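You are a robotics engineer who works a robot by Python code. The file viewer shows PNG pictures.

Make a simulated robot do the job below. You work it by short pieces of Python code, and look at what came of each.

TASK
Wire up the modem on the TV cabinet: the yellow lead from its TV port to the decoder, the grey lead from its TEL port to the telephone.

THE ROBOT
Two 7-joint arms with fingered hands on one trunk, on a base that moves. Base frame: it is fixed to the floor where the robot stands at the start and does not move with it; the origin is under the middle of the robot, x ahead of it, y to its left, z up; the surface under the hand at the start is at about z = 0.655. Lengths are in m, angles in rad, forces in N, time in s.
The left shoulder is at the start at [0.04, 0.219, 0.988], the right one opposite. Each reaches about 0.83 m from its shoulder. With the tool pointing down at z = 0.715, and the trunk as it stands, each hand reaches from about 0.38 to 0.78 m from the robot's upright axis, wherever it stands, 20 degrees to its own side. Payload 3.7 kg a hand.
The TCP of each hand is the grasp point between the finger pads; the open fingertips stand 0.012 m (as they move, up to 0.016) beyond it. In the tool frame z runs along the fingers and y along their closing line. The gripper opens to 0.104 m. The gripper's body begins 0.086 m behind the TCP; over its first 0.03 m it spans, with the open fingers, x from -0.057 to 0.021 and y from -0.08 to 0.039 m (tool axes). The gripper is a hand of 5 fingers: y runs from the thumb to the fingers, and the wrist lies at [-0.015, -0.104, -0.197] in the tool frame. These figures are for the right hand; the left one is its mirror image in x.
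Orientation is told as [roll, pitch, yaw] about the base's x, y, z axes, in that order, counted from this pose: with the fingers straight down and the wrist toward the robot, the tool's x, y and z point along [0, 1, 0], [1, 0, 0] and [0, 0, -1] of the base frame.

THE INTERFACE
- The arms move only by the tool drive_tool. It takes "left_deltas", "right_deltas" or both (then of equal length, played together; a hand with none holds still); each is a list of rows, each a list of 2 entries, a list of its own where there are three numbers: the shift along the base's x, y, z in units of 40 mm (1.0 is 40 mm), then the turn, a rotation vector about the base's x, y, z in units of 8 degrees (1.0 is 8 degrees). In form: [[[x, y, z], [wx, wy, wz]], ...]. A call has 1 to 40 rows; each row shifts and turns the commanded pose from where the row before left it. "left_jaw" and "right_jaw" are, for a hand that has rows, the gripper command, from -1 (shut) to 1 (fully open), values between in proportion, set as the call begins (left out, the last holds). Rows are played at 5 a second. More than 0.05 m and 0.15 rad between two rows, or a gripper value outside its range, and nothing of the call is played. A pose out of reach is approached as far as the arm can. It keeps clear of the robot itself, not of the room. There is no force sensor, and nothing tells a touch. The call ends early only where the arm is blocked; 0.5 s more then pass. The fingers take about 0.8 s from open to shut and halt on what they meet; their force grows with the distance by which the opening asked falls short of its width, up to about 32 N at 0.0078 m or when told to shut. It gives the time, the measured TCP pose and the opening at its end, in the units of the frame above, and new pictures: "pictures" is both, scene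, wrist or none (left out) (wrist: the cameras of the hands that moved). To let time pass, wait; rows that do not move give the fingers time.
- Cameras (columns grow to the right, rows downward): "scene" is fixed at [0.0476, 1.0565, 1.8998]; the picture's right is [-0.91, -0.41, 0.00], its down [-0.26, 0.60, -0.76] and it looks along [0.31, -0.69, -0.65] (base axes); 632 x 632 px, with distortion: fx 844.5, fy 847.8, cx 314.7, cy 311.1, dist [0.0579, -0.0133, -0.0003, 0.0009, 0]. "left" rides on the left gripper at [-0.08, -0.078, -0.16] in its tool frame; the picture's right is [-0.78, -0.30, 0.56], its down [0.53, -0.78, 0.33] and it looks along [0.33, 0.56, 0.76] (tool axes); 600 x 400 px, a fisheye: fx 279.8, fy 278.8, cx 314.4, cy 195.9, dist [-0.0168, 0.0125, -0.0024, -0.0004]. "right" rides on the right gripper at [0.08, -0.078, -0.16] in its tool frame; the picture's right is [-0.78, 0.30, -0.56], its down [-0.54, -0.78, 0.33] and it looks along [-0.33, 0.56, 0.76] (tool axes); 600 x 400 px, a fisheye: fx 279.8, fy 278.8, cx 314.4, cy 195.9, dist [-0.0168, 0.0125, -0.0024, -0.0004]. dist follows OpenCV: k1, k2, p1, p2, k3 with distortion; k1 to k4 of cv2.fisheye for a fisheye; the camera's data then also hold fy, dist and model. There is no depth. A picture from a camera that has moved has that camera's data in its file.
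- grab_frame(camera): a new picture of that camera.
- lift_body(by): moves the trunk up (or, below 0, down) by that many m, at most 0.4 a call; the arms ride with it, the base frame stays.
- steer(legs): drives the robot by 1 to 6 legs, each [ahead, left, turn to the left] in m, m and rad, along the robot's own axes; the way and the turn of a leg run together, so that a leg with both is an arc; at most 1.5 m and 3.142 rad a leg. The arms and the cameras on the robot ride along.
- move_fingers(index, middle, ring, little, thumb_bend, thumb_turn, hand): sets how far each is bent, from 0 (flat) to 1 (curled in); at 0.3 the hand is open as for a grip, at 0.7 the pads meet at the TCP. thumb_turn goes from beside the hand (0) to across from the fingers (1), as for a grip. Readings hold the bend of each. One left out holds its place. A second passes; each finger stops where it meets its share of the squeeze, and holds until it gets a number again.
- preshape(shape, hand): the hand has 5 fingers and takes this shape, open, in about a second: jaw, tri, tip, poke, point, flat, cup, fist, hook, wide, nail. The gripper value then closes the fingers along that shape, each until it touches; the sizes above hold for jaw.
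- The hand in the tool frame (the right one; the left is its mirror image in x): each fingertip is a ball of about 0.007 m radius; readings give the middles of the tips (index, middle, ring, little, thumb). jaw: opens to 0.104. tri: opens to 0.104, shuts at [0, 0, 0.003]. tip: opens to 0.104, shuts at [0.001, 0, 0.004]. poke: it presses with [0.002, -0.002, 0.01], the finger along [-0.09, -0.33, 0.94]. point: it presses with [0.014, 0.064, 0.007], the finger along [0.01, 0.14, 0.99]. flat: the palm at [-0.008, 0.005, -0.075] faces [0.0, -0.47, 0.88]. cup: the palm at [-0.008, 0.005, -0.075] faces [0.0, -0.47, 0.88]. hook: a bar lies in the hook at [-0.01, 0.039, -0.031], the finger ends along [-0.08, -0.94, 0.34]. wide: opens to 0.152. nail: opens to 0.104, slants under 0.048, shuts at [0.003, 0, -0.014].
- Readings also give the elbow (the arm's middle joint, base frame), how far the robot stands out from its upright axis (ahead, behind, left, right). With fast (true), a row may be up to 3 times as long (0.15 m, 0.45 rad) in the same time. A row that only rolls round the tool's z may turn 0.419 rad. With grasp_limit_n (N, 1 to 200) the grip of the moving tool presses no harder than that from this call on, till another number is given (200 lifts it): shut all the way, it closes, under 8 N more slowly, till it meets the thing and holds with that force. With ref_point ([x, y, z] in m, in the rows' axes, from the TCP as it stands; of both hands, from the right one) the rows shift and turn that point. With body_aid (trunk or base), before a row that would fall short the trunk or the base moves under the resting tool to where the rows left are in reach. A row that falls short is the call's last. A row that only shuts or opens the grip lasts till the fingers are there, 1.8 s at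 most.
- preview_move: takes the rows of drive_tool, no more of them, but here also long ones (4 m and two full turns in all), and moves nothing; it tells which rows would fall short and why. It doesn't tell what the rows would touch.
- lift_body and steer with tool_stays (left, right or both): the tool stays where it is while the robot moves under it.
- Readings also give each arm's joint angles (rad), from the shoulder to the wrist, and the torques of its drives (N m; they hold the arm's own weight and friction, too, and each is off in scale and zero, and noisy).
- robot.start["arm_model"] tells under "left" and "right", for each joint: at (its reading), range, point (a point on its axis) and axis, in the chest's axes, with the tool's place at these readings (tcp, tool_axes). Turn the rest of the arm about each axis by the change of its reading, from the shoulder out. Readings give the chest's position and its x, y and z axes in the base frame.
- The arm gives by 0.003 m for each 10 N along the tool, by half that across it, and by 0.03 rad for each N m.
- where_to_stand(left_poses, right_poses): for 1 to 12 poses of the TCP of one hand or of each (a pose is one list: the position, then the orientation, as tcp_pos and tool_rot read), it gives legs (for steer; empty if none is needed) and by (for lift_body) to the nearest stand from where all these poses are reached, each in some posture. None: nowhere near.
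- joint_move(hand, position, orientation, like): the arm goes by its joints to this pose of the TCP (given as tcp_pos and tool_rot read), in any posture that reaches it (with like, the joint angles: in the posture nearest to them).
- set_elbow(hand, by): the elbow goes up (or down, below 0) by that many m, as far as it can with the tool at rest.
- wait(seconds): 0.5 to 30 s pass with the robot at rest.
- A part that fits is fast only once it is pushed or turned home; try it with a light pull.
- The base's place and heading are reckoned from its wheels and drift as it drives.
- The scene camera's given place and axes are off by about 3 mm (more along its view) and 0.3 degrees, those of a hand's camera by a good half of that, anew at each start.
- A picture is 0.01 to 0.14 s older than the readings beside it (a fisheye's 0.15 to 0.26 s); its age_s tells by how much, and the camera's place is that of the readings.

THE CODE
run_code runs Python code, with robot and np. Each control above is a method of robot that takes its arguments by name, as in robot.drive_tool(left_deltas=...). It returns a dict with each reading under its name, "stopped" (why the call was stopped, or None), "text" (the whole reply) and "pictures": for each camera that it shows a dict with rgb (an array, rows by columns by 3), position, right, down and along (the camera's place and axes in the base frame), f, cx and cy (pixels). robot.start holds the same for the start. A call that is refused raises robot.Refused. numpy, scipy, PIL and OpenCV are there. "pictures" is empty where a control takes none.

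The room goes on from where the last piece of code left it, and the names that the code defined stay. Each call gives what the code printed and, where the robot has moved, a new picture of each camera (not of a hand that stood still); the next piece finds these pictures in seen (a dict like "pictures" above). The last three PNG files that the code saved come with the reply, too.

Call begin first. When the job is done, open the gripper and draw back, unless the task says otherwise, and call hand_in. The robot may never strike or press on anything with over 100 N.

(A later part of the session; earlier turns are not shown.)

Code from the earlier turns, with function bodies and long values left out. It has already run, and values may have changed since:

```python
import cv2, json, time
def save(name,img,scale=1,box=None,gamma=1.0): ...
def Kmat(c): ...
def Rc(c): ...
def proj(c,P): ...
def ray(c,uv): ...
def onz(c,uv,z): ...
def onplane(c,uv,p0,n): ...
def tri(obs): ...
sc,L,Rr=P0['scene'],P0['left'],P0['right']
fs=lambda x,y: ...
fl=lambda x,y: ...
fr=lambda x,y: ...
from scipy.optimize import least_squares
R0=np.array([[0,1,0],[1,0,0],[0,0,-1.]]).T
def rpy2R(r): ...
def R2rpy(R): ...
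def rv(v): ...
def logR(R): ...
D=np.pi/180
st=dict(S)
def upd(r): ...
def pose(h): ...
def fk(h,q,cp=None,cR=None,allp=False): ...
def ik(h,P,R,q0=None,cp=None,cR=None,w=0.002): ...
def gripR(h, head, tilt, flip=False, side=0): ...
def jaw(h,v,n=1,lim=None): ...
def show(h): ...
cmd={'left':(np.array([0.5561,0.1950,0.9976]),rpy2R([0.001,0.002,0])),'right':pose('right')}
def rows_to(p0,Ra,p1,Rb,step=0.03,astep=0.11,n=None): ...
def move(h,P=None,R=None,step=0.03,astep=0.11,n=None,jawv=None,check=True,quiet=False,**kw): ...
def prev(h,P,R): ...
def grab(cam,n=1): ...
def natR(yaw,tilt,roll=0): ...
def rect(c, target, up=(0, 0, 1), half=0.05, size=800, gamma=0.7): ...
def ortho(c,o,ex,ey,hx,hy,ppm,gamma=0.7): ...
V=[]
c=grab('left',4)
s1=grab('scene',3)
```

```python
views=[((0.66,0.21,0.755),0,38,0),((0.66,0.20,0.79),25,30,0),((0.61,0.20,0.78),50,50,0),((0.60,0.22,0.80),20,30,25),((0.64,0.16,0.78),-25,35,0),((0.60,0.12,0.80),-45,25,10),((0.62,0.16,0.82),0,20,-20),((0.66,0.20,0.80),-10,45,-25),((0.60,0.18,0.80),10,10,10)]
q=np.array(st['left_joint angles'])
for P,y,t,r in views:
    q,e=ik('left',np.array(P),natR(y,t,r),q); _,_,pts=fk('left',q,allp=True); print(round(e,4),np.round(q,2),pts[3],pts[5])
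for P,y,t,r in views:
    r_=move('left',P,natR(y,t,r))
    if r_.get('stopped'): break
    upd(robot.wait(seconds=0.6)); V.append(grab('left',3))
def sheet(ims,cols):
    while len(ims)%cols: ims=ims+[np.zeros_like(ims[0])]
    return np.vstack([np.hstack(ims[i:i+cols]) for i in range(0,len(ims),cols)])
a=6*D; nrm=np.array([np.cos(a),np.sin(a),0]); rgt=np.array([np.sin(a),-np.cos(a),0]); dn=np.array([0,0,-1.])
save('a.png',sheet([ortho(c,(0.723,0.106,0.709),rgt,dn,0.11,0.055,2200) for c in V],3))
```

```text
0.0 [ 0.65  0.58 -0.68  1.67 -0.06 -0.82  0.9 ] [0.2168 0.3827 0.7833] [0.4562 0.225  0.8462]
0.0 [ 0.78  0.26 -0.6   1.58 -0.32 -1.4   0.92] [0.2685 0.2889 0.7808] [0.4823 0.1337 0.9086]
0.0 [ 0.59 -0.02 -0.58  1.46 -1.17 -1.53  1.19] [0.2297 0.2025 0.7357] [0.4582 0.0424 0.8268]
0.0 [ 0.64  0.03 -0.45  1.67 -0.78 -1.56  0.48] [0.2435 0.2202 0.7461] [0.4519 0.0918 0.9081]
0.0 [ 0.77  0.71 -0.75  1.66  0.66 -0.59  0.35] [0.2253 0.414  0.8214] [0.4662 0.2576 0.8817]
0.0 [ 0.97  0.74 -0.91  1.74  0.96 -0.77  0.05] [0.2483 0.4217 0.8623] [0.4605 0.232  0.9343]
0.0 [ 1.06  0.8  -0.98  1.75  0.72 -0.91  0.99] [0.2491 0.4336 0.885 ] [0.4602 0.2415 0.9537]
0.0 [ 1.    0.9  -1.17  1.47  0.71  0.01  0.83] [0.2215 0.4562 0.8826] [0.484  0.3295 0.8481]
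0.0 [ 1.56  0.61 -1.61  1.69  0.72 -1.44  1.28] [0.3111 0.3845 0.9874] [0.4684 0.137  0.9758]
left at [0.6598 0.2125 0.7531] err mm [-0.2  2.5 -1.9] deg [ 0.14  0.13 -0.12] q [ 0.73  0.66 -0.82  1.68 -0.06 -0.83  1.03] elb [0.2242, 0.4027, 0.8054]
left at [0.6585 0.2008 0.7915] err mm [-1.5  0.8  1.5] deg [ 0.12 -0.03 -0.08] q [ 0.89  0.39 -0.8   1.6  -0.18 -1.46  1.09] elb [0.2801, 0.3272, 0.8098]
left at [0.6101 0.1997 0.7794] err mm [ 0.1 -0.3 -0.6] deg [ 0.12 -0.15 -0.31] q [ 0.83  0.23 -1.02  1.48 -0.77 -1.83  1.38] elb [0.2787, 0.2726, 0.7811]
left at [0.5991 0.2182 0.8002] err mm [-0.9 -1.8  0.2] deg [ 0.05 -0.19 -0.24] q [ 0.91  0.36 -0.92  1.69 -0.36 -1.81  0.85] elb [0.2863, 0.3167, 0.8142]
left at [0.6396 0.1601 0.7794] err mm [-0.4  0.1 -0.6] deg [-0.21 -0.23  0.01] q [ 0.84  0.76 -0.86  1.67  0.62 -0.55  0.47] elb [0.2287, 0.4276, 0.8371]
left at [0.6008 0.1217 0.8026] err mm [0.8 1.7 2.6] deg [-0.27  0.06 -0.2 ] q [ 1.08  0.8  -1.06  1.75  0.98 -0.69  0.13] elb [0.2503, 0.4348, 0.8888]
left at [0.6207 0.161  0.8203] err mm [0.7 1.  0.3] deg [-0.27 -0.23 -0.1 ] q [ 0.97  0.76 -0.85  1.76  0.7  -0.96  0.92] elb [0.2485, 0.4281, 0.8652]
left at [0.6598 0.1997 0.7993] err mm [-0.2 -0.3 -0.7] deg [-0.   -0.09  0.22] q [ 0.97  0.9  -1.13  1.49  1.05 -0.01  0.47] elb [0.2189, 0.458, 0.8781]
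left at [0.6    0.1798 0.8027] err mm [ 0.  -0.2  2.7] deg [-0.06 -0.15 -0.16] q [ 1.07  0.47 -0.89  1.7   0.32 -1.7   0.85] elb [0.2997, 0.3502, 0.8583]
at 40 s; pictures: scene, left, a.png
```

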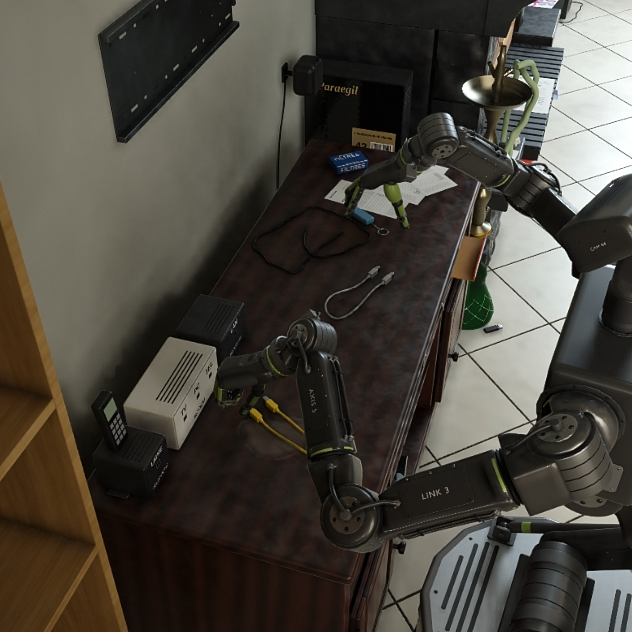

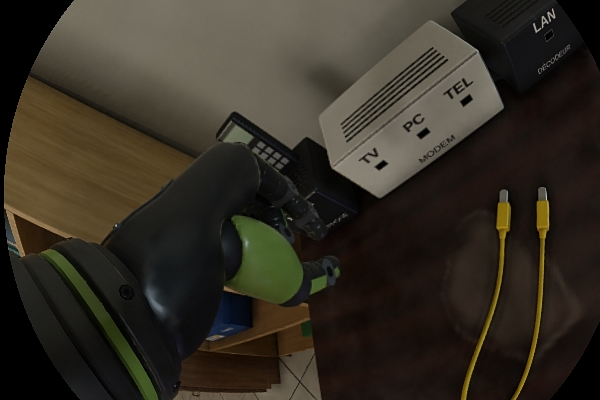

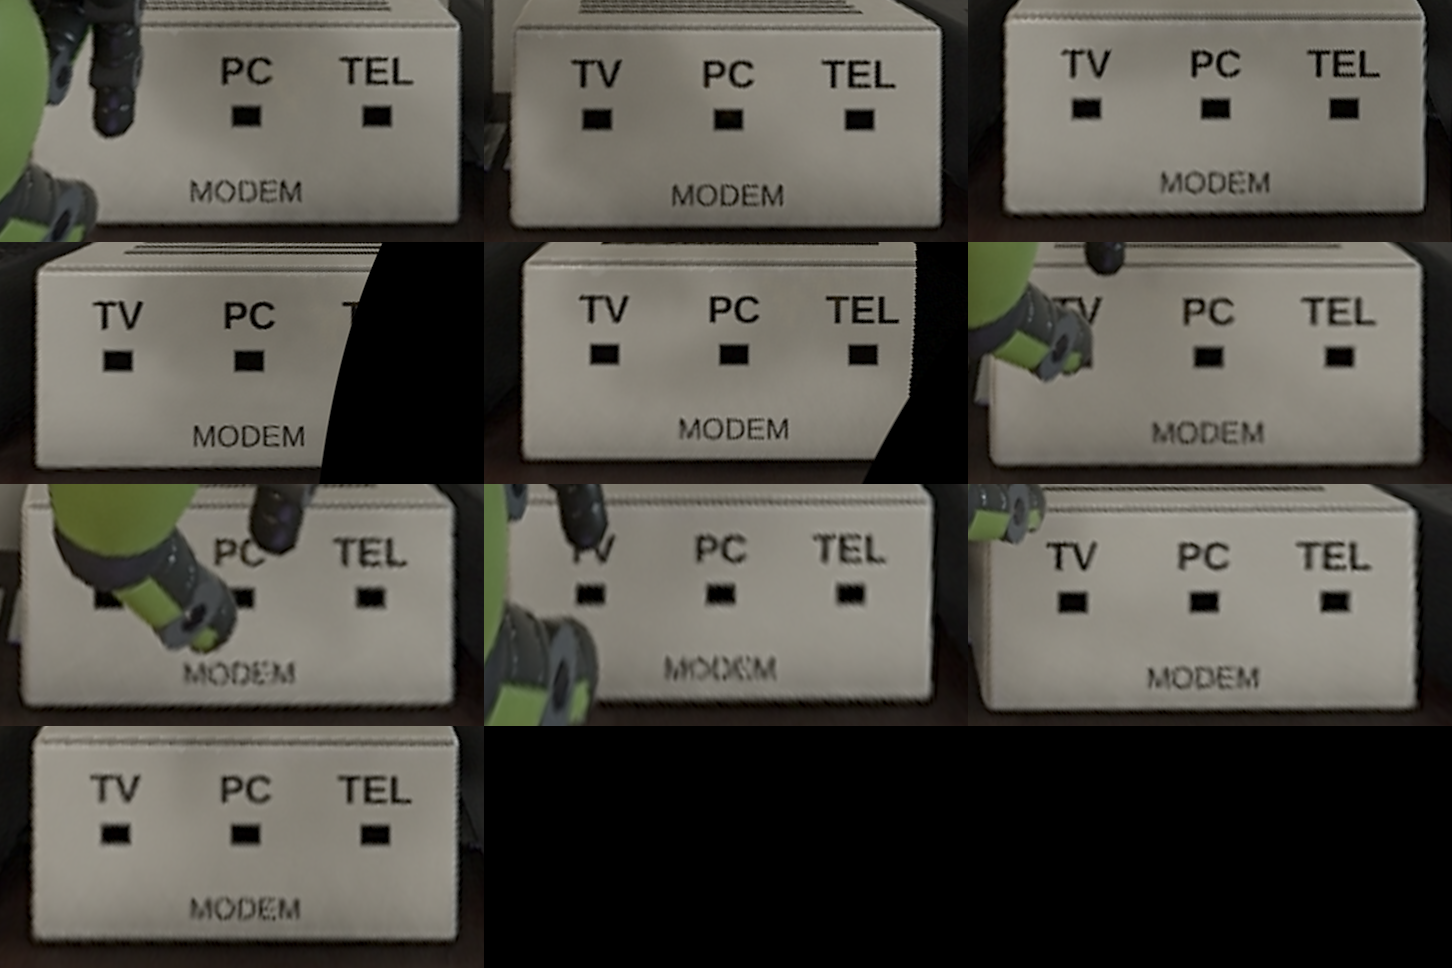

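```python
for c in V: print(np.round((c['tcp'][0]-c['cmd'][0])*1e3,1),np.round(logR(c['tcp'][1]@c['cmd'][1].T)/D,2))
move('left',(0.55,0.30,0.88),natR(10,15))
upd(robot.preshape(shape='tip',hand='right')); jaw('right',-0.7,5)
views=[((0.62,-0.08,0.80),10,25,0),((0.67,-0.02,0.755),10,38,0),((0.67,-0.03,0.79),-10,30,0),((0.62,-0.02,0.78),-30,45,0),((0.62,-0.02,0.80),0,30,-20),((0.66,0.03,0.78),35,35,0),((0.62,0.04,0.80),55,25,-10),((0.64,-0.02,0.82),15,20,15),((0.66,-0.02,0.80),25,45,15),((0.60,-0.01,0.80),0,10,-10)]
q=np.array(st['right_joint angles']); ok=True
for P,y,t,r in views:
    q,e=ik('right',np.array(P),natR(y,t,r),q); _,_,pts=fk('right',q,allp=True); print(round(e,4),np.round(q,2),pts[3],pts[5]); ok&=e<0.002 and pts[3][2]>0.74
VR=[]
if ok:
  for P,y,t,r in views:
    r_=move('right',P,natR(y,t,r))
    if r_.get('stopped'): break
    upd(robot.wait(seconds=0.8)); VR.append(grab('right',3))
  save('a.png',sheet([ortho(c,(0.723,0.106,0.709),rgt,dn,0.11,0.055,2200) for c in VR],3))
```

```text
[ 0.1  0.3 -3.2] [-0.1  -0.08 -0.11]
[-0.4  2.2 -2.1] [ 0.14  0.13 -0.01]
[-1.4  0.8  1.1] [ 0.17 -0.01 -0.16]
[ 0.2 -0.4 -0.6] [ 0.15 -0.12 -0.5 ]
[-0.8 -1.6  0.2] [-0.06 -0.17 -0.19]
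[-0.6  0.  -0.4] [-0.21 -0.23  0.12]
[0.5 1.9 2.6] [-0.39  0.09 -0.08]
[0.6 1.  1.1] [-0.21 -0.17  0.04]
[-0.2 -0.4 -0.7] [-0.   -0.09  0.22]
[ 0.  -0.3  2.7] [-0.06 -0.15 -0.28]
left at [0.5503 0.3003 0.8788] err mm [ 0.3  0.3 -1.2] deg [-0.33 -0.07 -0.12] q [ 0.95  0.89 -0.56  1.99  0.65 -1.57  0.78] elb [0.2176, 0.46, 0.8826]
0.0 [ 1.12  0.55 -1.15  1.75  0.35 -1.13  1.01] [ 0.296  -0.37    0.8754] [ 0.4473 -0.1257  0.9347]
0.0 [ 0.93  0.31 -1.08  1.47 -0.15 -0.88  1.12] [ 0.2915 -0.299   0.8117] [ 0.472  -0.0702  0.8462]
0.0 [ 1.15  0.19 -1.21  1.39 -0.   -1.36  1.29] [ 0.3305 -0.2603  0.8671] [ 0.4812 -0.012   0.9086]
0.0 [ 0.8  -0.12 -0.97  1.32 -0.83 -1.6   1.29] [ 0.2718 -0.1657  0.7786] [0.4278 0.0736 0.8457]
0.0 [ 0.99  0.04 -1.05  1.49 -0.3  -1.6   0.88] [ 0.3103 -0.2167  0.8222] [0.4343 0.0333 0.9128]
0.0 [ 1.05  0.35 -1.11  1.39  0.51 -0.54  0.55] [ 0.309  -0.3111  0.8467] [ 0.5059 -0.0963  0.8817]
0.0 [ 1.16  0.37 -1.12  1.46  0.95 -0.72  0.04] [ 0.3204 -0.3176  0.8762] [ 0.5021 -0.0945  0.9343]
0.0 [ 1.21  0.46 -1.12  1.51  0.75 -0.9   0.83] [ 0.3164 -0.3439  0.8934] [ 0.5006 -0.1253  0.9597]
0.0 [ 0.91  0.48 -0.96  1.45  0.63 -0.3   0.52] [ 0.2761 -0.3511  0.8217] [ 0.5012 -0.1664  0.8582]
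0.0 [ 1.59  0.2  -1.64  1.46  0.76 -1.43  1.31] [ 0.3547 -0.2626  0.9947] [0.463  0.0095 0.9758]
right at [ 0.622  -0.0779  0.8002] err mm [2.  2.1 0.2] deg [-0.19 -0.13 -0.01] q [ 1.07  0.52 -1.07  1.75  0.32 -1.16  0.95] elb [0.293, -0.3625, 0.8582]
right at [ 0.6711 -0.0198  0.7555] err mm [1.1 0.2 0.5] deg [-0.19  0.04 -0.06] q [ 0.94  0.32 -1.1   1.48 -0.15 -0.89  1.14] elb [0.2935, -0.3008, 0.8143]
right at [ 0.6703 -0.0305  0.7886] err mm [ 0.3 -0.5 -1.4] deg [-0.12  0.17  0.06] q [ 1.05  0.14 -1.04  1.4  -0.11 -1.36  1.15] elb [0.3188, -0.2453, 0.8375]
right at [ 0.6213 -0.02    0.7817] err mm [1.3 0.  1.7] deg [ 0.08 -0.02  0.  ] q [ 0.97 -0.02 -1.23  1.34 -0.56 -1.74  1.44] elb [0.309, -0.1927, 0.8191]
right at [ 0.6219 -0.0193  0.8003] err mm [1.9 0.7 0.3] deg [-0.2   0.21  0.29] q [ 1.06  0.09 -1.15  1.5  -0.2  -1.62  0.95] elb [0.3203, -0.2294, 0.8419]
right at [0.6602 0.0309 0.7801] err mm [0.2 0.9 0.1] deg [-0.19 -0.14  0.07] q [ 1.08  0.37 -1.15  1.4   0.5  -0.53  0.61] elb [0.3083, -0.3165, 0.8529]
right at [0.6205 0.039  0.801 ] err mm [ 0.5 -1.   1. ] deg [-0.11 -0.02  0.31] q [ 1.34  0.43 -1.4   1.47  1.01 -0.56  0.22] elb [0.3298, -0.334, 0.9266]
right at [ 0.6395 -0.0212  0.8212] err mm [-0.5 -1.2  1.2] deg [-0.17  0.26 -0.02] q [ 1.27  0.49 -1.2   1.52  0.78 -0.87  0.89] elb [0.3165, -0.3527, 0.9076]
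right at [ 0.6613 -0.0211  0.8013] err mm [ 1.3 -1.1  1.3] deg [-0.07  0.18  0.05] q [ 1.01  0.53 -1.11  1.46  0.45 -0.26  0.82] elb [0.2846, -0.3644, 0.8454]
right at [ 0.6003 -0.0101  0.8028] err mm [ 0.3 -0.1  2.8] deg [-0.2   0.26  0.25] q [ 1.26  0.15 -1.17  1.47  0.39 -1.65  0.99] elb [0.3452, -0.25, 0.8966]
at 71 s; pictures: scene, right, left, a.png
```

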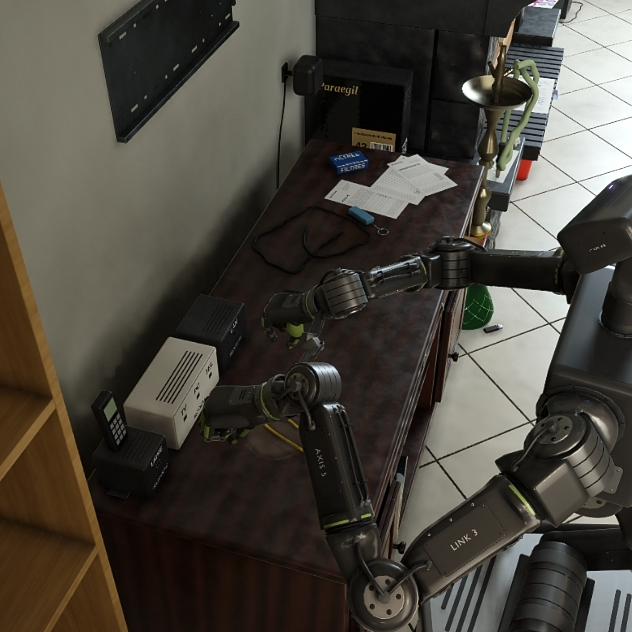

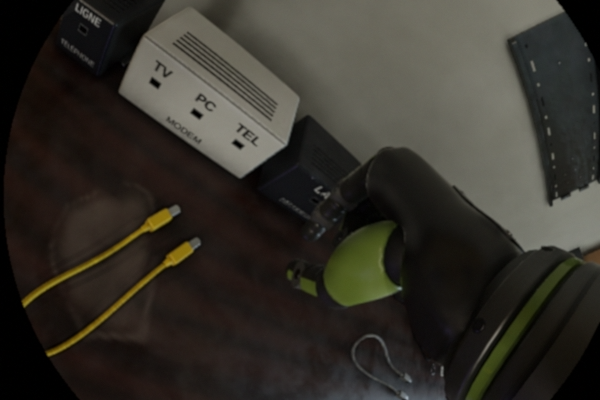

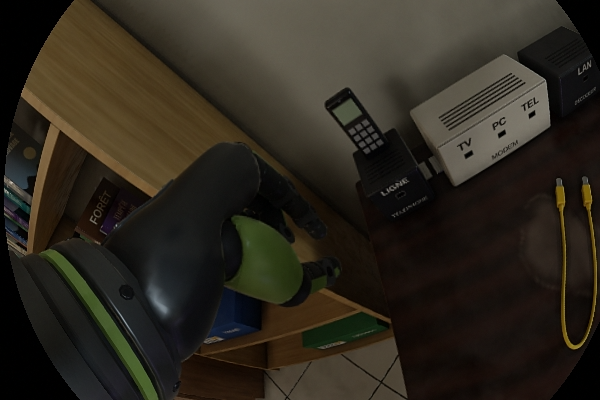

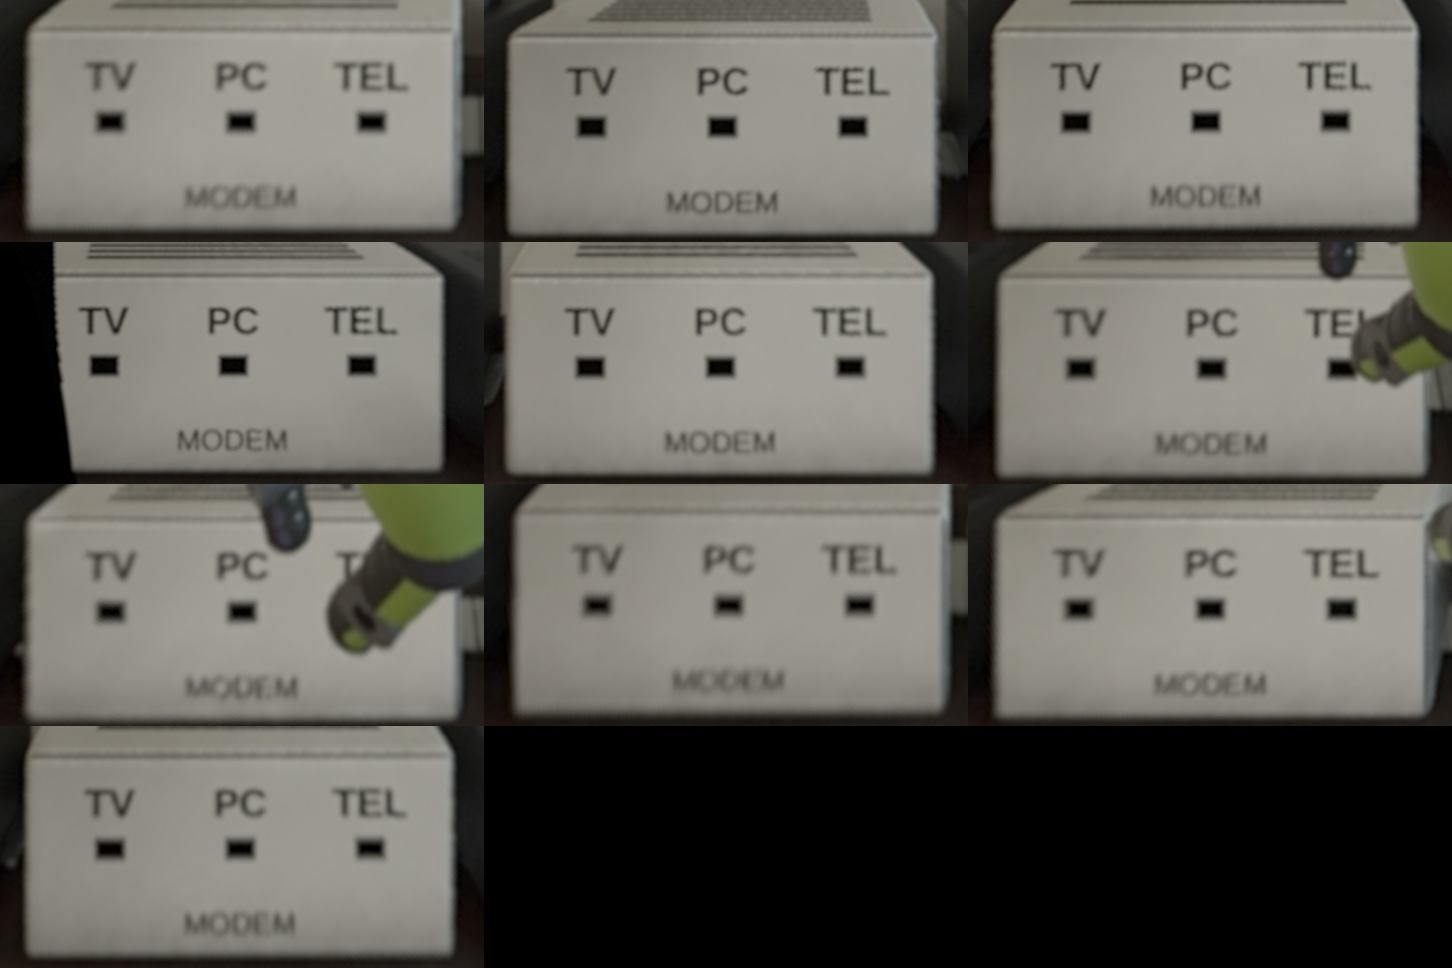

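```python
from scipy import ndimage as ndi
def gray(im): return im.astype(np.float32).mean(2)
def blob(c,o,ex=None,ey=None,hx=0.018,hy=0.014,ppm=6000):
    ex=rgt if ex is None else ex; ey=dn if ey is None else ey
    g=gray(ortho(c,o,ex,ey,hx,hy,ppm,1.0)); bg=np.percentile(g,70); fg=np.percentile(g,3)
    lab,n=ndi.label(g<(bg+fg)/2); best=None
    for i in range(1,n+1):
        m=lab==i; ar=m.sum()/ppm**2*1e6; ys,xs=np.nonzero(m)
        w=(xs.max()-xs.min()+1)/ppm*1e3; hh=(ys.max()-ys.min()+1)/ppm*1e3
        if 90<ar<150 and 11.5<w<15.5 and 8<hh<11.5:
            p=np.array(o)+((xs.mean()+.5)/ppm-hx)*ex+((ys.mean()+.5)/ppm-hy)*ey
            best=(proj(c,p)[0],p,ar,np.sqrt(12*xs.var())/ppm*1e3,np.sqrt(12*ys.var())/ppm*1e3)
    return best
PC0=np.array([0.723,0.106,0.709]); obs=[]
ALL=V+VR
for i,c in enumerate(ALL):
    for k in range(3):
        b=blob(c,PC0+rgt*0.06*(k-1))
        if b: obs.append((i,k,b[0],b[3],b[4]))
print(len(obs),np.mean([o[3:] for o in obs if o[0]<10],0),np.mean([o[3:] for o in obs if o[0]>=10],0))
def corr(c,m,d=None):
    c2=dict(c); R=Rc(c); p=np.array(c['position'])+R@m[:3]; R=R@rv(m[3:6])
    if d is not None:
        t=c['tcp'][0]; p=t+rv(d[3:])@(p-t)+d[:3]; R=rv(d[3:])@R
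    c2['position']=p; c2['right'],c2['down'],c2['along']=R.T; return c2
def portsof(x): 
    r=np.array([np.sin(x[3]),-np.cos(x[3]),0]); return [x[:3]+r*x[4]*(k-1) for k in range(3)]
def res(x):
    Pp=portsof(x[:5]); ms={'left':x[5:11],'right':x[11:17]}; ds=x[17:].reshape(-1,6)
    cs=[corr(c,ms[c['name']],d) for c,d in zip(ALL,ds)]
    r=[(proj(cs[i],Pp[k])[0]-uv)/0.12 for i,k,uv,_,_ in obs]
    pr=np.r_[[0.002]*3,[0.003]*3]
    return np.r_[np.ravel(r),x[5:11]/pr,x[11:17]/pr,(ds/np.r_[[0.0005]*3,[0.001]*3]).ravel()]
x0=np.r_[PC0,6*D,0.06,np.zeros(12+6*len(ALL))]
s=least_squares(res,x0,x_scale=1e-3); x=s.x
sd=np.sqrt(np.diag(np.linalg.inv(s.jac.T@s.jac)))
print('cost',2*s.cost,'dof',2*len(obs)-5); print('modem',x[:3],x[3]/D,x[4],sd[:5]); print('L',x[5:11],sd[5:11]); print('R',x[11:17],sd[11:17])
print(np.round(x[17:].reshape(-1,6)*1e3,1))
MNT={'left':x[5:11].copy(),'right':x[11:17].copy()}; DV=x[17:].reshape(-1,6).copy(); MOD=x[:5].copy()
```

```text
53 [13.2135  9.339 ] [12.3586  8.4703]
cost 67.97110199725297 dof 101
modem [0.7279 0.1062 0.7052] 6.1450095230004695 0.06031038480617599 [0.0004 0.0004 0.0006 0.0019 0.0002]
L [ 0.0011  0.0024  0.0034 -0.0009  0.0036 -0.0012] [0.0006 0.0006 0.0005 0.0015 0.0017 0.0013]
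R [ 0.0021  0.0001  0.0015 -0.     -0.0004 -0.0009] [0.0007 0.0007 0.0005 0.0015 0.0017 0.0013]
[[-0.1  0.7  0.1 -0.1 -0.   0.3]
 [ 0.5  0.8  0.6 -0.3 -0.3  0.6]
 [-1.   0.3 -0.3  0.1  0.4 -0.1]
 [ 0.8 -0.4  0.2 -0.2 -0.3 -0.1]
 [-0.6 -0.3 -0.6  0.1  0.5 -0.3]
 [ 0.   0.3 -0.4  0.2  0.1  0.2]
 [-0.3 -0.6 -0.1 -0.2  0.2 -0.4]
 [ 0.2 -0.4  0.4 -0.2 -0.2 -0.3]
 [ 0.6  0.3  0.1  0.3 -0.3  0.4]
 [ 0.3 -0.6 -0.2 -0.5 -0.  -0. ]
 [-0.3 -0.4 -0.4 -0.6  0.3  0.2]
 [ 0.3 -0.6  0.1 -0.1 -0.1 -0.4]
 [ 0.2 -0.2  0.   0.4 -0.  -0.6]
 [-0.2 -0.8  0.3 -0.3 -0.1 -0.3]
 [-0.  -0.3  0.1 -0.2 -0.  -0.1]
 [-0.4  0.7  0.1  0.2  0.1  0.4]
 [ 0.2 -0.3  0.2 -0.  -0.2 -0.2]
 [-0.1  1.1  0.   0.4  0.   0.4]
 [ 0.  -0.3 -0.4 -0.4  0.1 -0.1]
 [-0.1  1.1  0.4  0.8 -0.1  0.4]]
at 71 s; pictures: none, as the robot has not moved
```

```python
CA=[corr(c,MNT[c['name']],d) for c,d in zip(ALL,DV)]
_grab=grab
def grab(cam,n=2):
    c=_grab(cam,n)
    return c if cam=='scene' else corr(c,MNT[cam])
PORT={'TV':portsof(MOD)[0],'PC':portsof(MOD)[1],'TEL':portsof(MOD)[2]}
a=MOD[3]; nrm=np.array([np.cos(a),np.sin(a),0]); rgt=np.array([np.sin(a),-np.cos(a),0])
def vis(c,p):
    u=proj(c,p)[0]; return 15<u[0]<590 and 8<u[1]<392
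LAN0=np.array([0.748,-0.082,0.7052]); LIG0=np.array([0.708,0.282,0.7052])
def cross(im,col=(255,0,0),n=6):
    im=im.copy(); h,w=im.shape[:2]; cv2.line(im,(w//2-n,h//2),(w//2+n,h//2),col,1); cv2.line(im,(w//2,h//2-n),(w//2,h//2+n),col,1); return im
def lab(im,t): 
    im=im.copy(); cv2.putText(im,str(t),(3,14),0,0.5,(0,255,255),1); return im
save('a.png',sheet([lab(cross(ortho(c,LAN0,rgt,dn,0.07,0.055,2500,0.45)),i) for i,c in enumerate(CA) if vis(c,LAN0)],4))
save('b.png',sheet([lab(cross(ortho(c,LIG0,rgt,dn,0.07,0.055,2500,0.45)),i) for i,c in enumerate(CA) if vis(c,LIG0)],4))
Y0=np.array([0.622,0.052,0.661])
save('c.png',sheet([lab(cross(ortho(c,Y0,(0,-1,0),(-1,0,0),0.045,0.045,4000,0.7)),i) for i,c in enumerate(CA) if vis(c,Y0)],4))
```

```text
at 71 s; pictures: a.png, b.png, c.png
```

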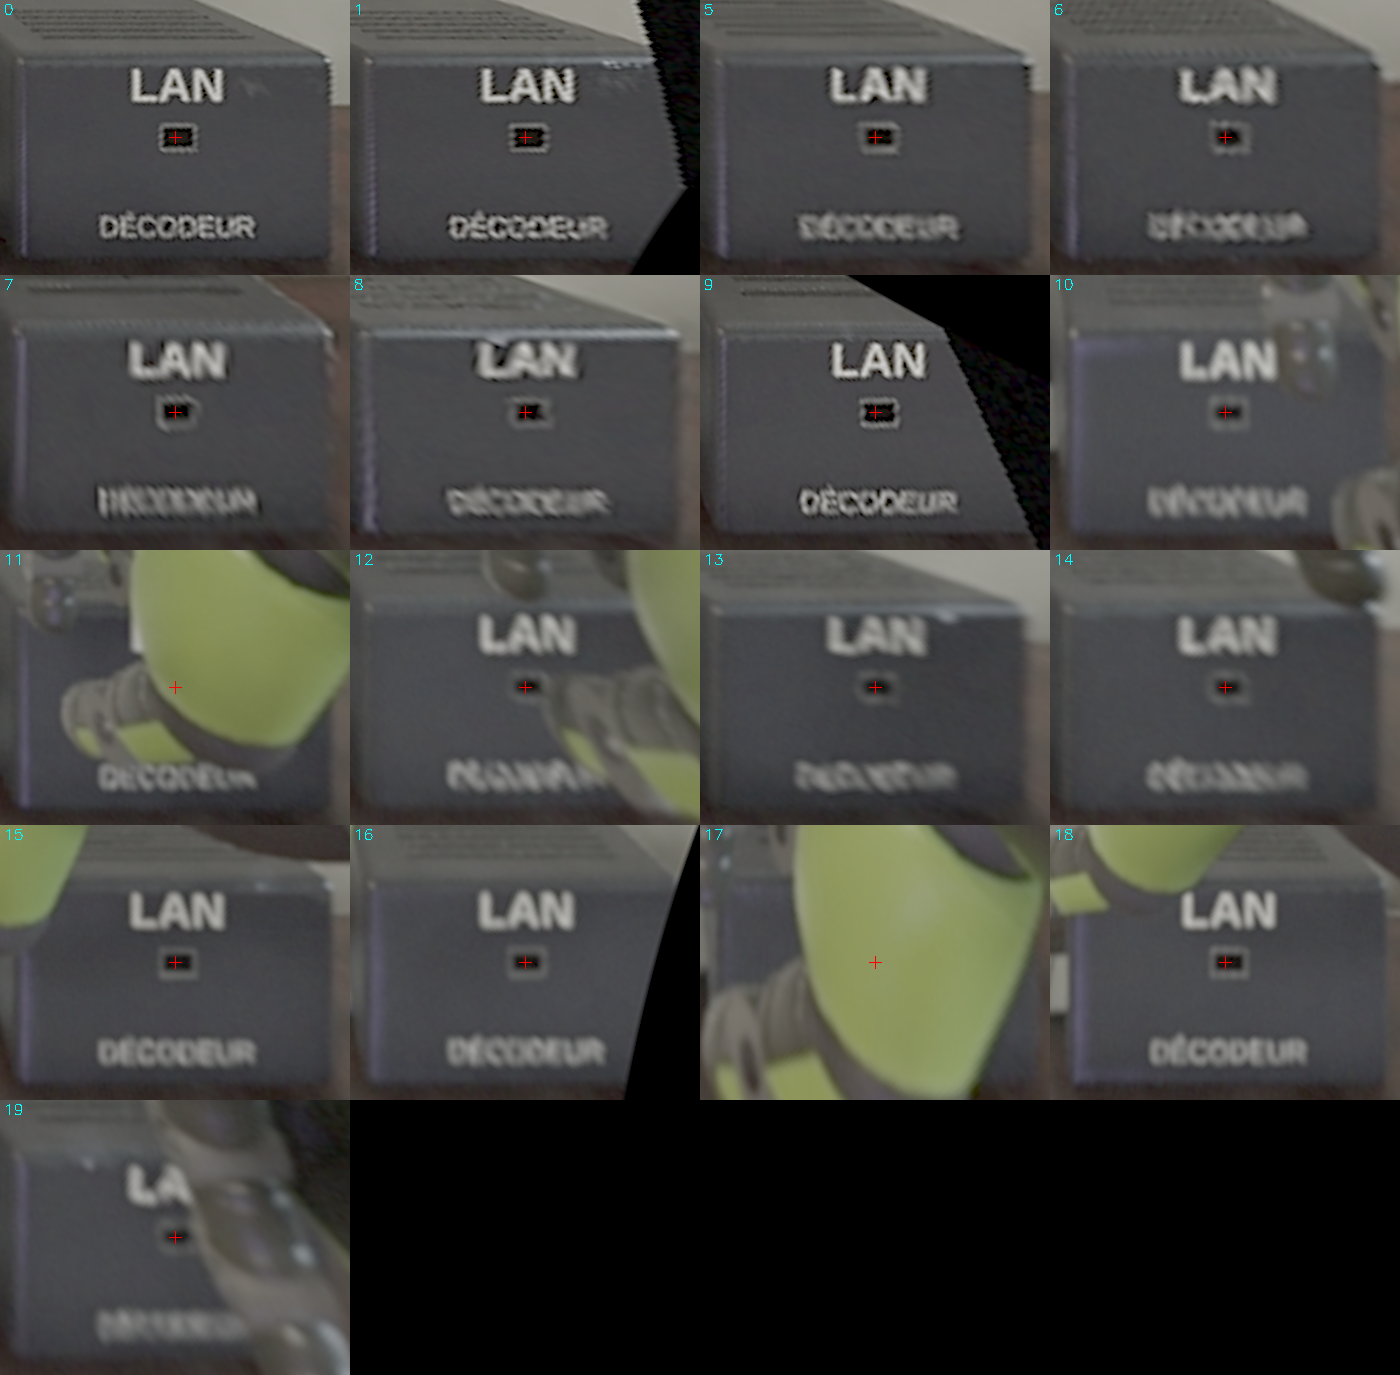

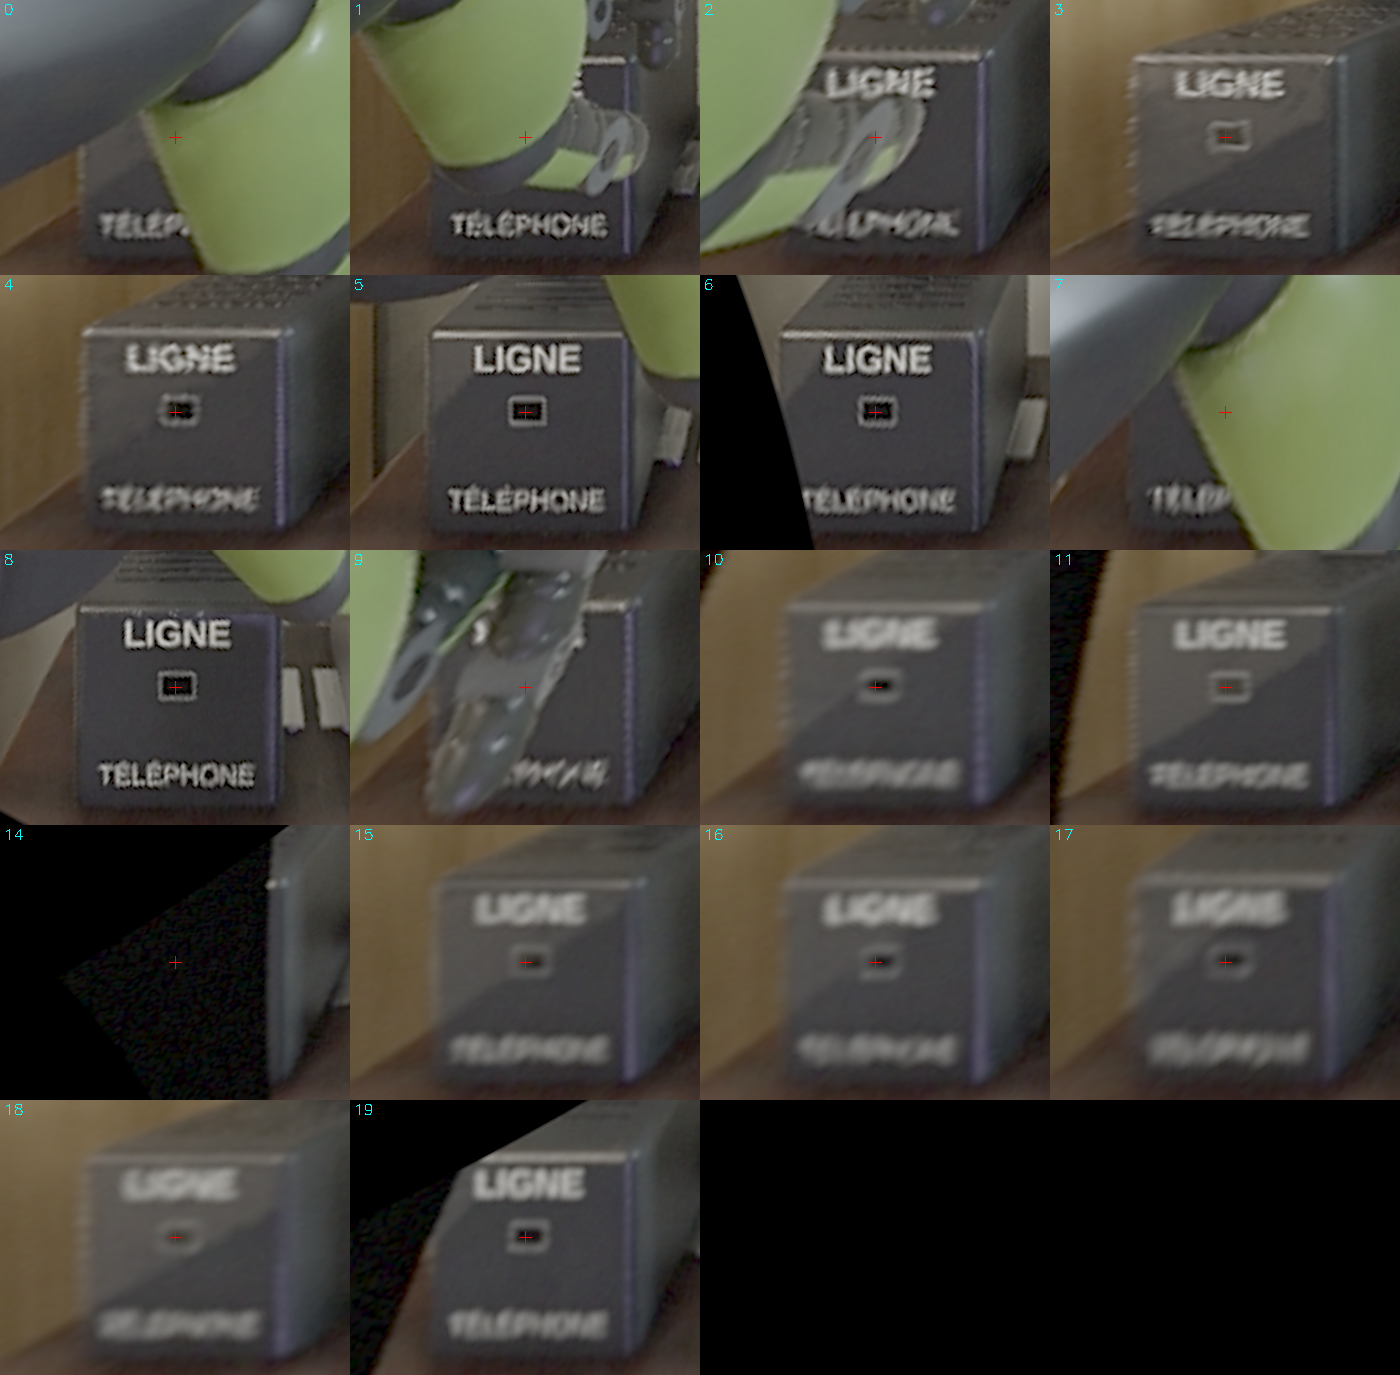

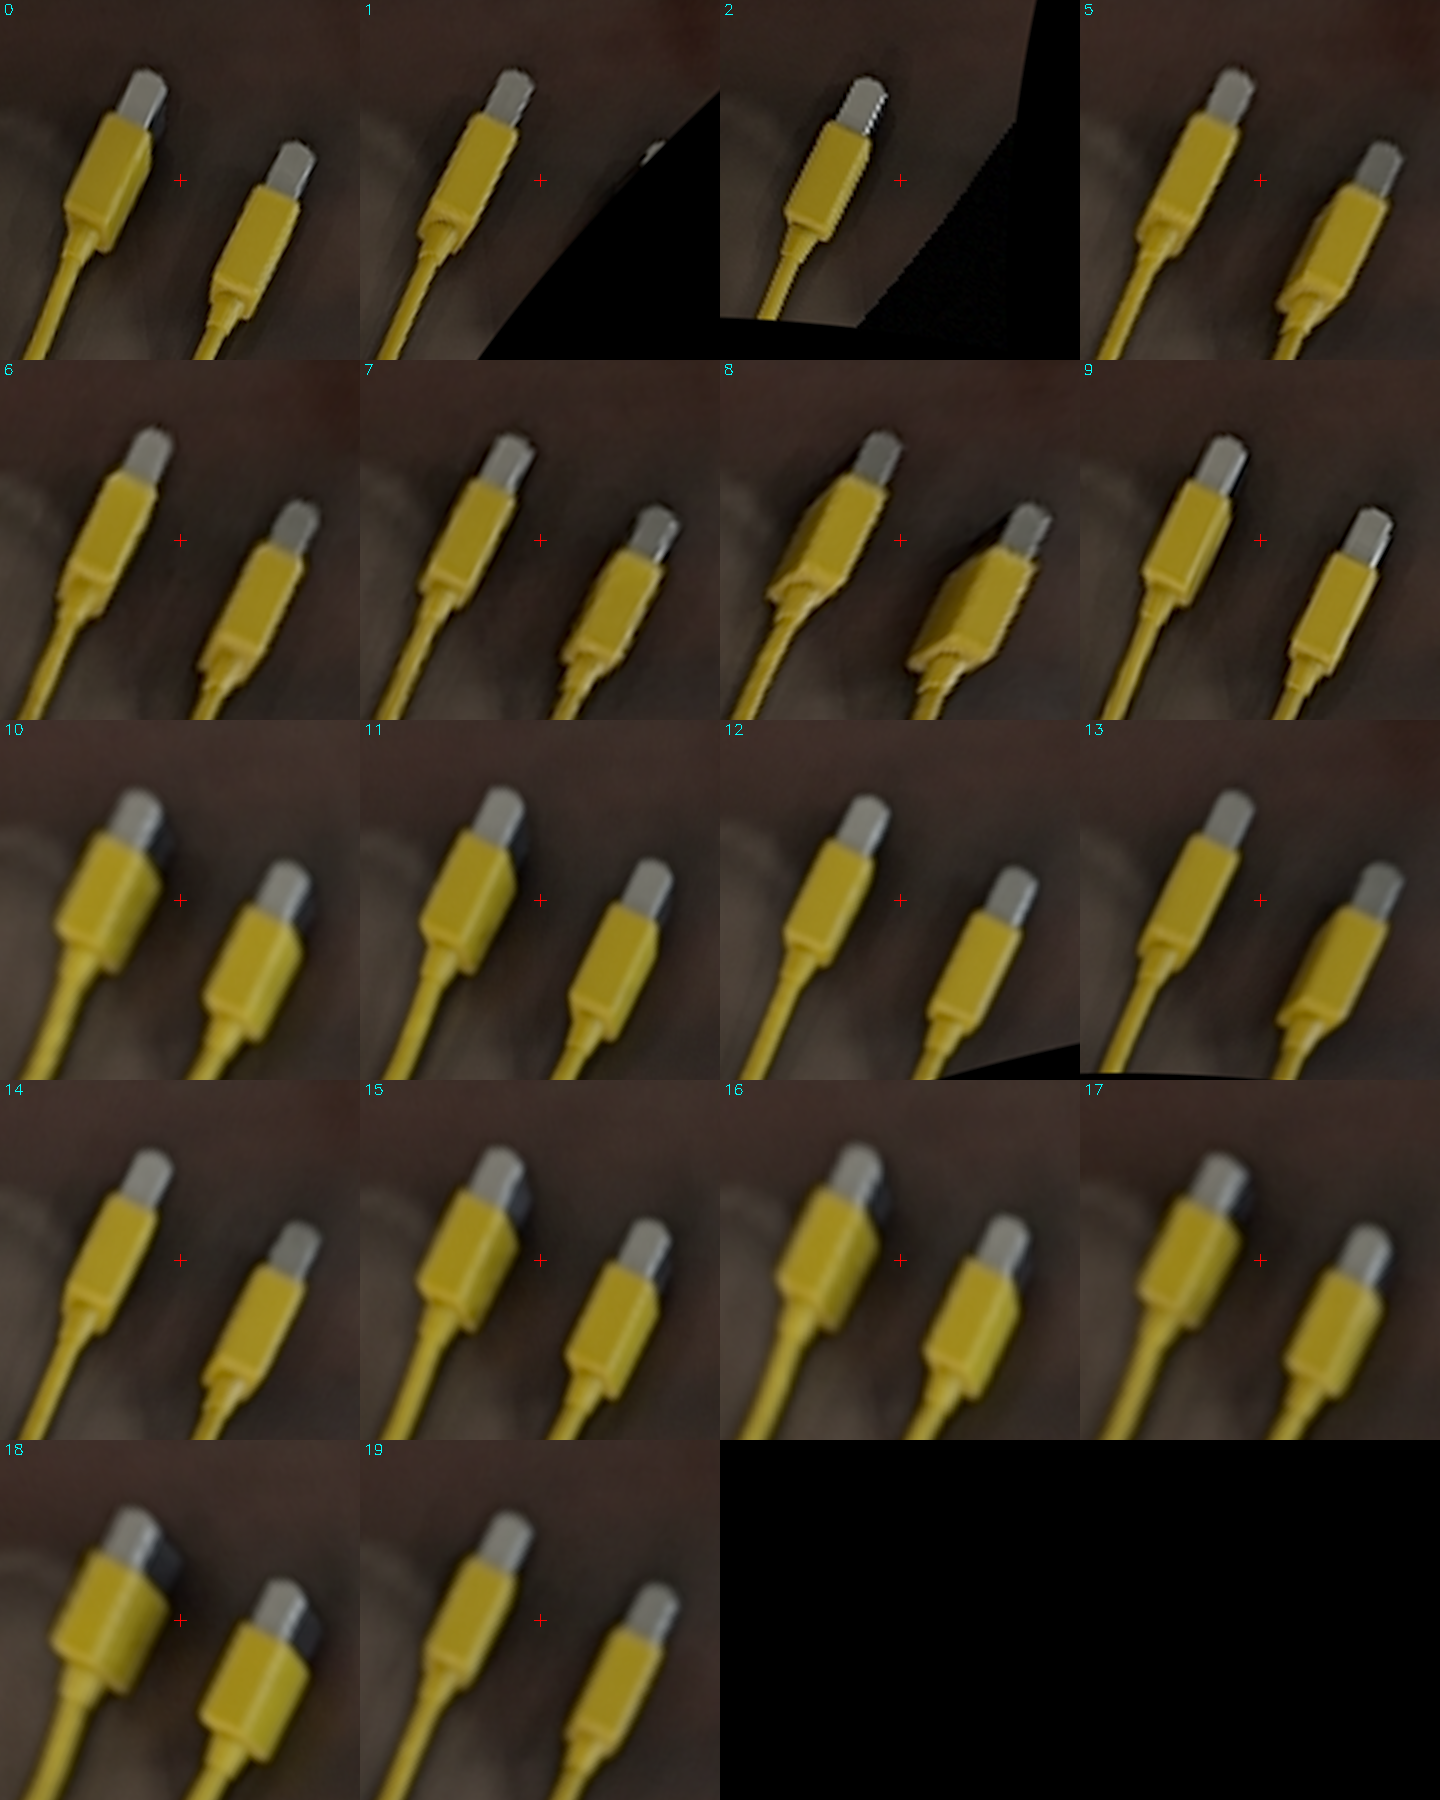

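```python
PORT['LAN']=LAN0+rgt*0.0012; PORT['LIG']=LIG0+rgt*0.0010+[0,0,0.0003]
from scipy.spatial import ConvexHull
def virt(c,t,up=(0,0,1)):
    t=np.array(t,float); z=t-c['position']; z=z/np.linalg.norm(z); x=np.cross(z,up); x/=np.linalg.norm(x); return t,x,np.cross(z,x),z
def toplane(c,P,fr):
    t,x,y,z=fr; d=np.atleast_2d(P)-c['position']; Q=c['position']+d*(((t-c['position'])@z)/(d@z))[:,None]-t; return np.c_[Q@x,Q@y]
def sdist(pts,poly):
    h=ConvexHull(poly); return (pts@h.equations[:,:2].T+h.equations[:,2]).max(1)
def boxv(l,w,h,x0=0,ch=0):
    if ch==0: return np.array([[x0+i*l/2,j*w/2,k*h/2] for i in(-1,1) for j in(-1,1) for k in(-1,1)])
    return np.vstack([boxv(l,w-2*ch,h-2*ch,x0),boxv(l-2*ch,w,h-2*ch,x0),boxv(l-2*ch,w-2*ch,h,x0)])
def ycont(c,t,half=0.024,ppm=5000):
    fr=virt(c,t); im=ortho(c,fr[0],fr[1],fr[2],half,half,ppm,1.0).astype(np.float32)
    y=np.minimum(im[...,0],im[...,1]*1.2)-im[...,2]; thr=0.45*np.percentile(y,95)
    cs,_=cv2.findContours((y>thr).astype(np.uint8),cv2.RETR_EXTERNAL,cv2.CHAIN_APPROX_NONE)
    cc=max(cs,key=lambda k:cv2.pointPolygonTest(k,(half*ppm,half*ppm),True))[:,0,:]
    return fr,(cc[::3]+.5)/ppm-half
def Rpl(hd,pitch=0,roll=0): return rv([0,0,hd])@rv([0,-pitch,0])@rv([roll,0,0])
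data=[]
g=[np.array([0.6225,0.0705,0.660]),np.array([0.604,0.033,0.660])]
for j in range(2):
    for i in [0,1,2,5,6,7,8,9,10,11,12,13,14,15,16,18,19]:
        if j==1 and i in(1,2): continue
        data.append((j,CA[i])+ycont(CA[i],g[j]))
def resb(x):
    out=[]
    for j,c,fr,pts in data:
        p=x[3+6*j:6+6*j]; R=Rpl(*x[6+6*j:9+6*j]); vv=p+boxv(*x[:3],ch=0.0007)@R.T
        out.append(sdist(pts,toplane(c,vv,fr)))
    return np.concatenate(out)*1e3
x0=np.r_[0.028,0.012,0.013,g[0],-27*D,0,0,g[1],-27*D,0,0]
s=least_squares(resb,x0,loss='cauchy',f_scale=0.6,x_scale=np.r_[[1e-3]*3,([1e-3]*3+[.02]*3)*2]); s=least_squares(resb,s.x,loss='cauchy',f_scale=0.3,x_scale=np.r_[[1e-3]*3,([1e-3]*3+[.02]*3)*2])
xb=s.x; print(xb[:3],xb[3:6],xb[6:9]/D,xb[9:12],xb[12:15]/D)
move('right',(0.55,-0.25,0.88),natR(10,15))
move('left',(0.60,0.16,0.78),natR(45,30))
q,e=ik('left',np.array([0.60,0.14,0.705]),natR(50,38)); print(q,e,fk('left',q,allp=True)[2][3])
```

```text
[0.0359 0.0119 0.0121] [0.6164 0.0724 0.661 ] [-26.0246   0.1646  -0.0192] [0.599  0.0359 0.6606] [-25.6443   1.2542  -1.3659]
right at [ 0.5505 -0.251   0.8822] err mm [ 0.5 -1.   2.2] deg [ 0.02  0.22 -0.13] q [ 1.09  0.98 -0.76  1.96  0.93 -1.3   0.62] elb [0.2127, -0.4733, 0.9133]
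left at [0.5998 0.1607 0.7813] err mm [-0.2  0.7  1.3] deg [ 0.07 -0.21  0.09] q [ 0.99  0.25 -1.06  1.57 -0.27 -1.95  1.4 ] elb [0.3065, 0.2818, 0.8261]
[ 0.6152 -0.0967 -0.6765  1.2868 -1.0026 -1.64    1.3259] 1.2976918559557941e-05 [0.2336 0.175  0.7409]
at 76 s; pictures: scene, right, left
```

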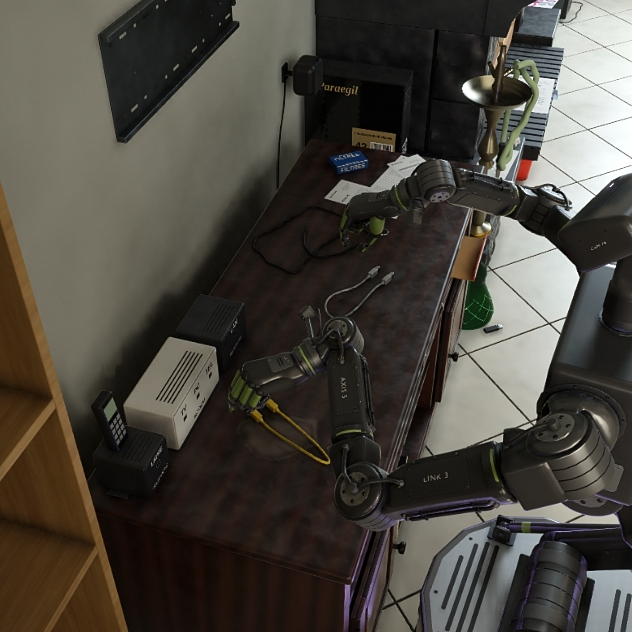

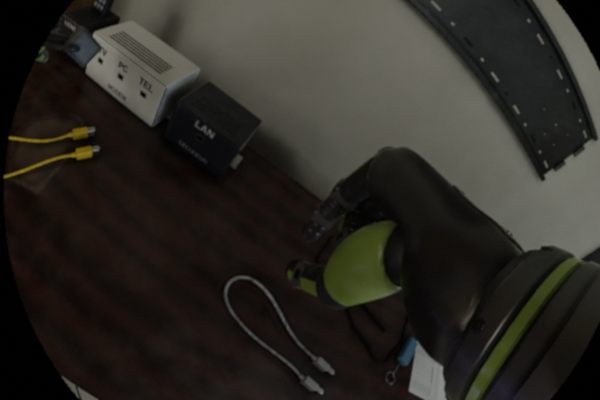

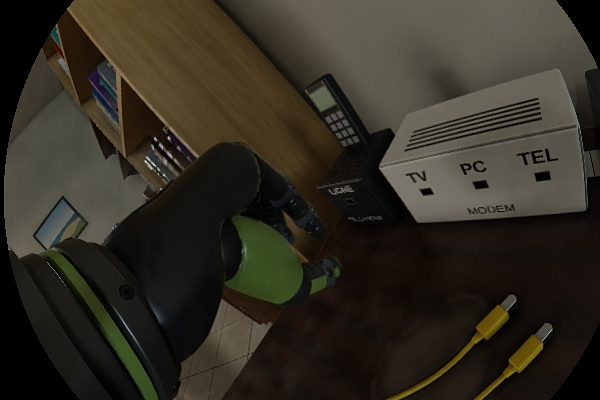

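```python
SV=[]
for P,y,t,r in [((0.585,0.09,0.72),42,38,0),((0.565,0.06,0.705),42,42,0)]:
    move('left',P,natR(y,t,r)); upd(robot.wait(seconds=0.8)); SV.append(grab('left',4))
save('a.png',sheet([rect(c,g[j]+[0.006,-0.003,0],half=0.035,size=700,gamma=0.6) for c in SV for j in range(2)],2))
```

```text
left at [0.5853 0.0889 0.7191] err mm [ 0.3 -1.1 -0.9] deg [-0.25 -0.06 -0.06] q [ 0.91  0.09 -1.25  1.41 -0.45 -1.91  1.57] elb [0.2941, 0.2289, 0.7992]
left at [0.564  0.0593 0.7043] err mm [-1.  -0.7 -0.7] deg [ 0.03 -0.35 -0.25] q [ 0.86  0.01 -1.33  1.34 -0.55 -1.96  1.62] elb [0.2836, 0.2024, 0.7863]
at 80 s; pictures: scene, left, a.png
```

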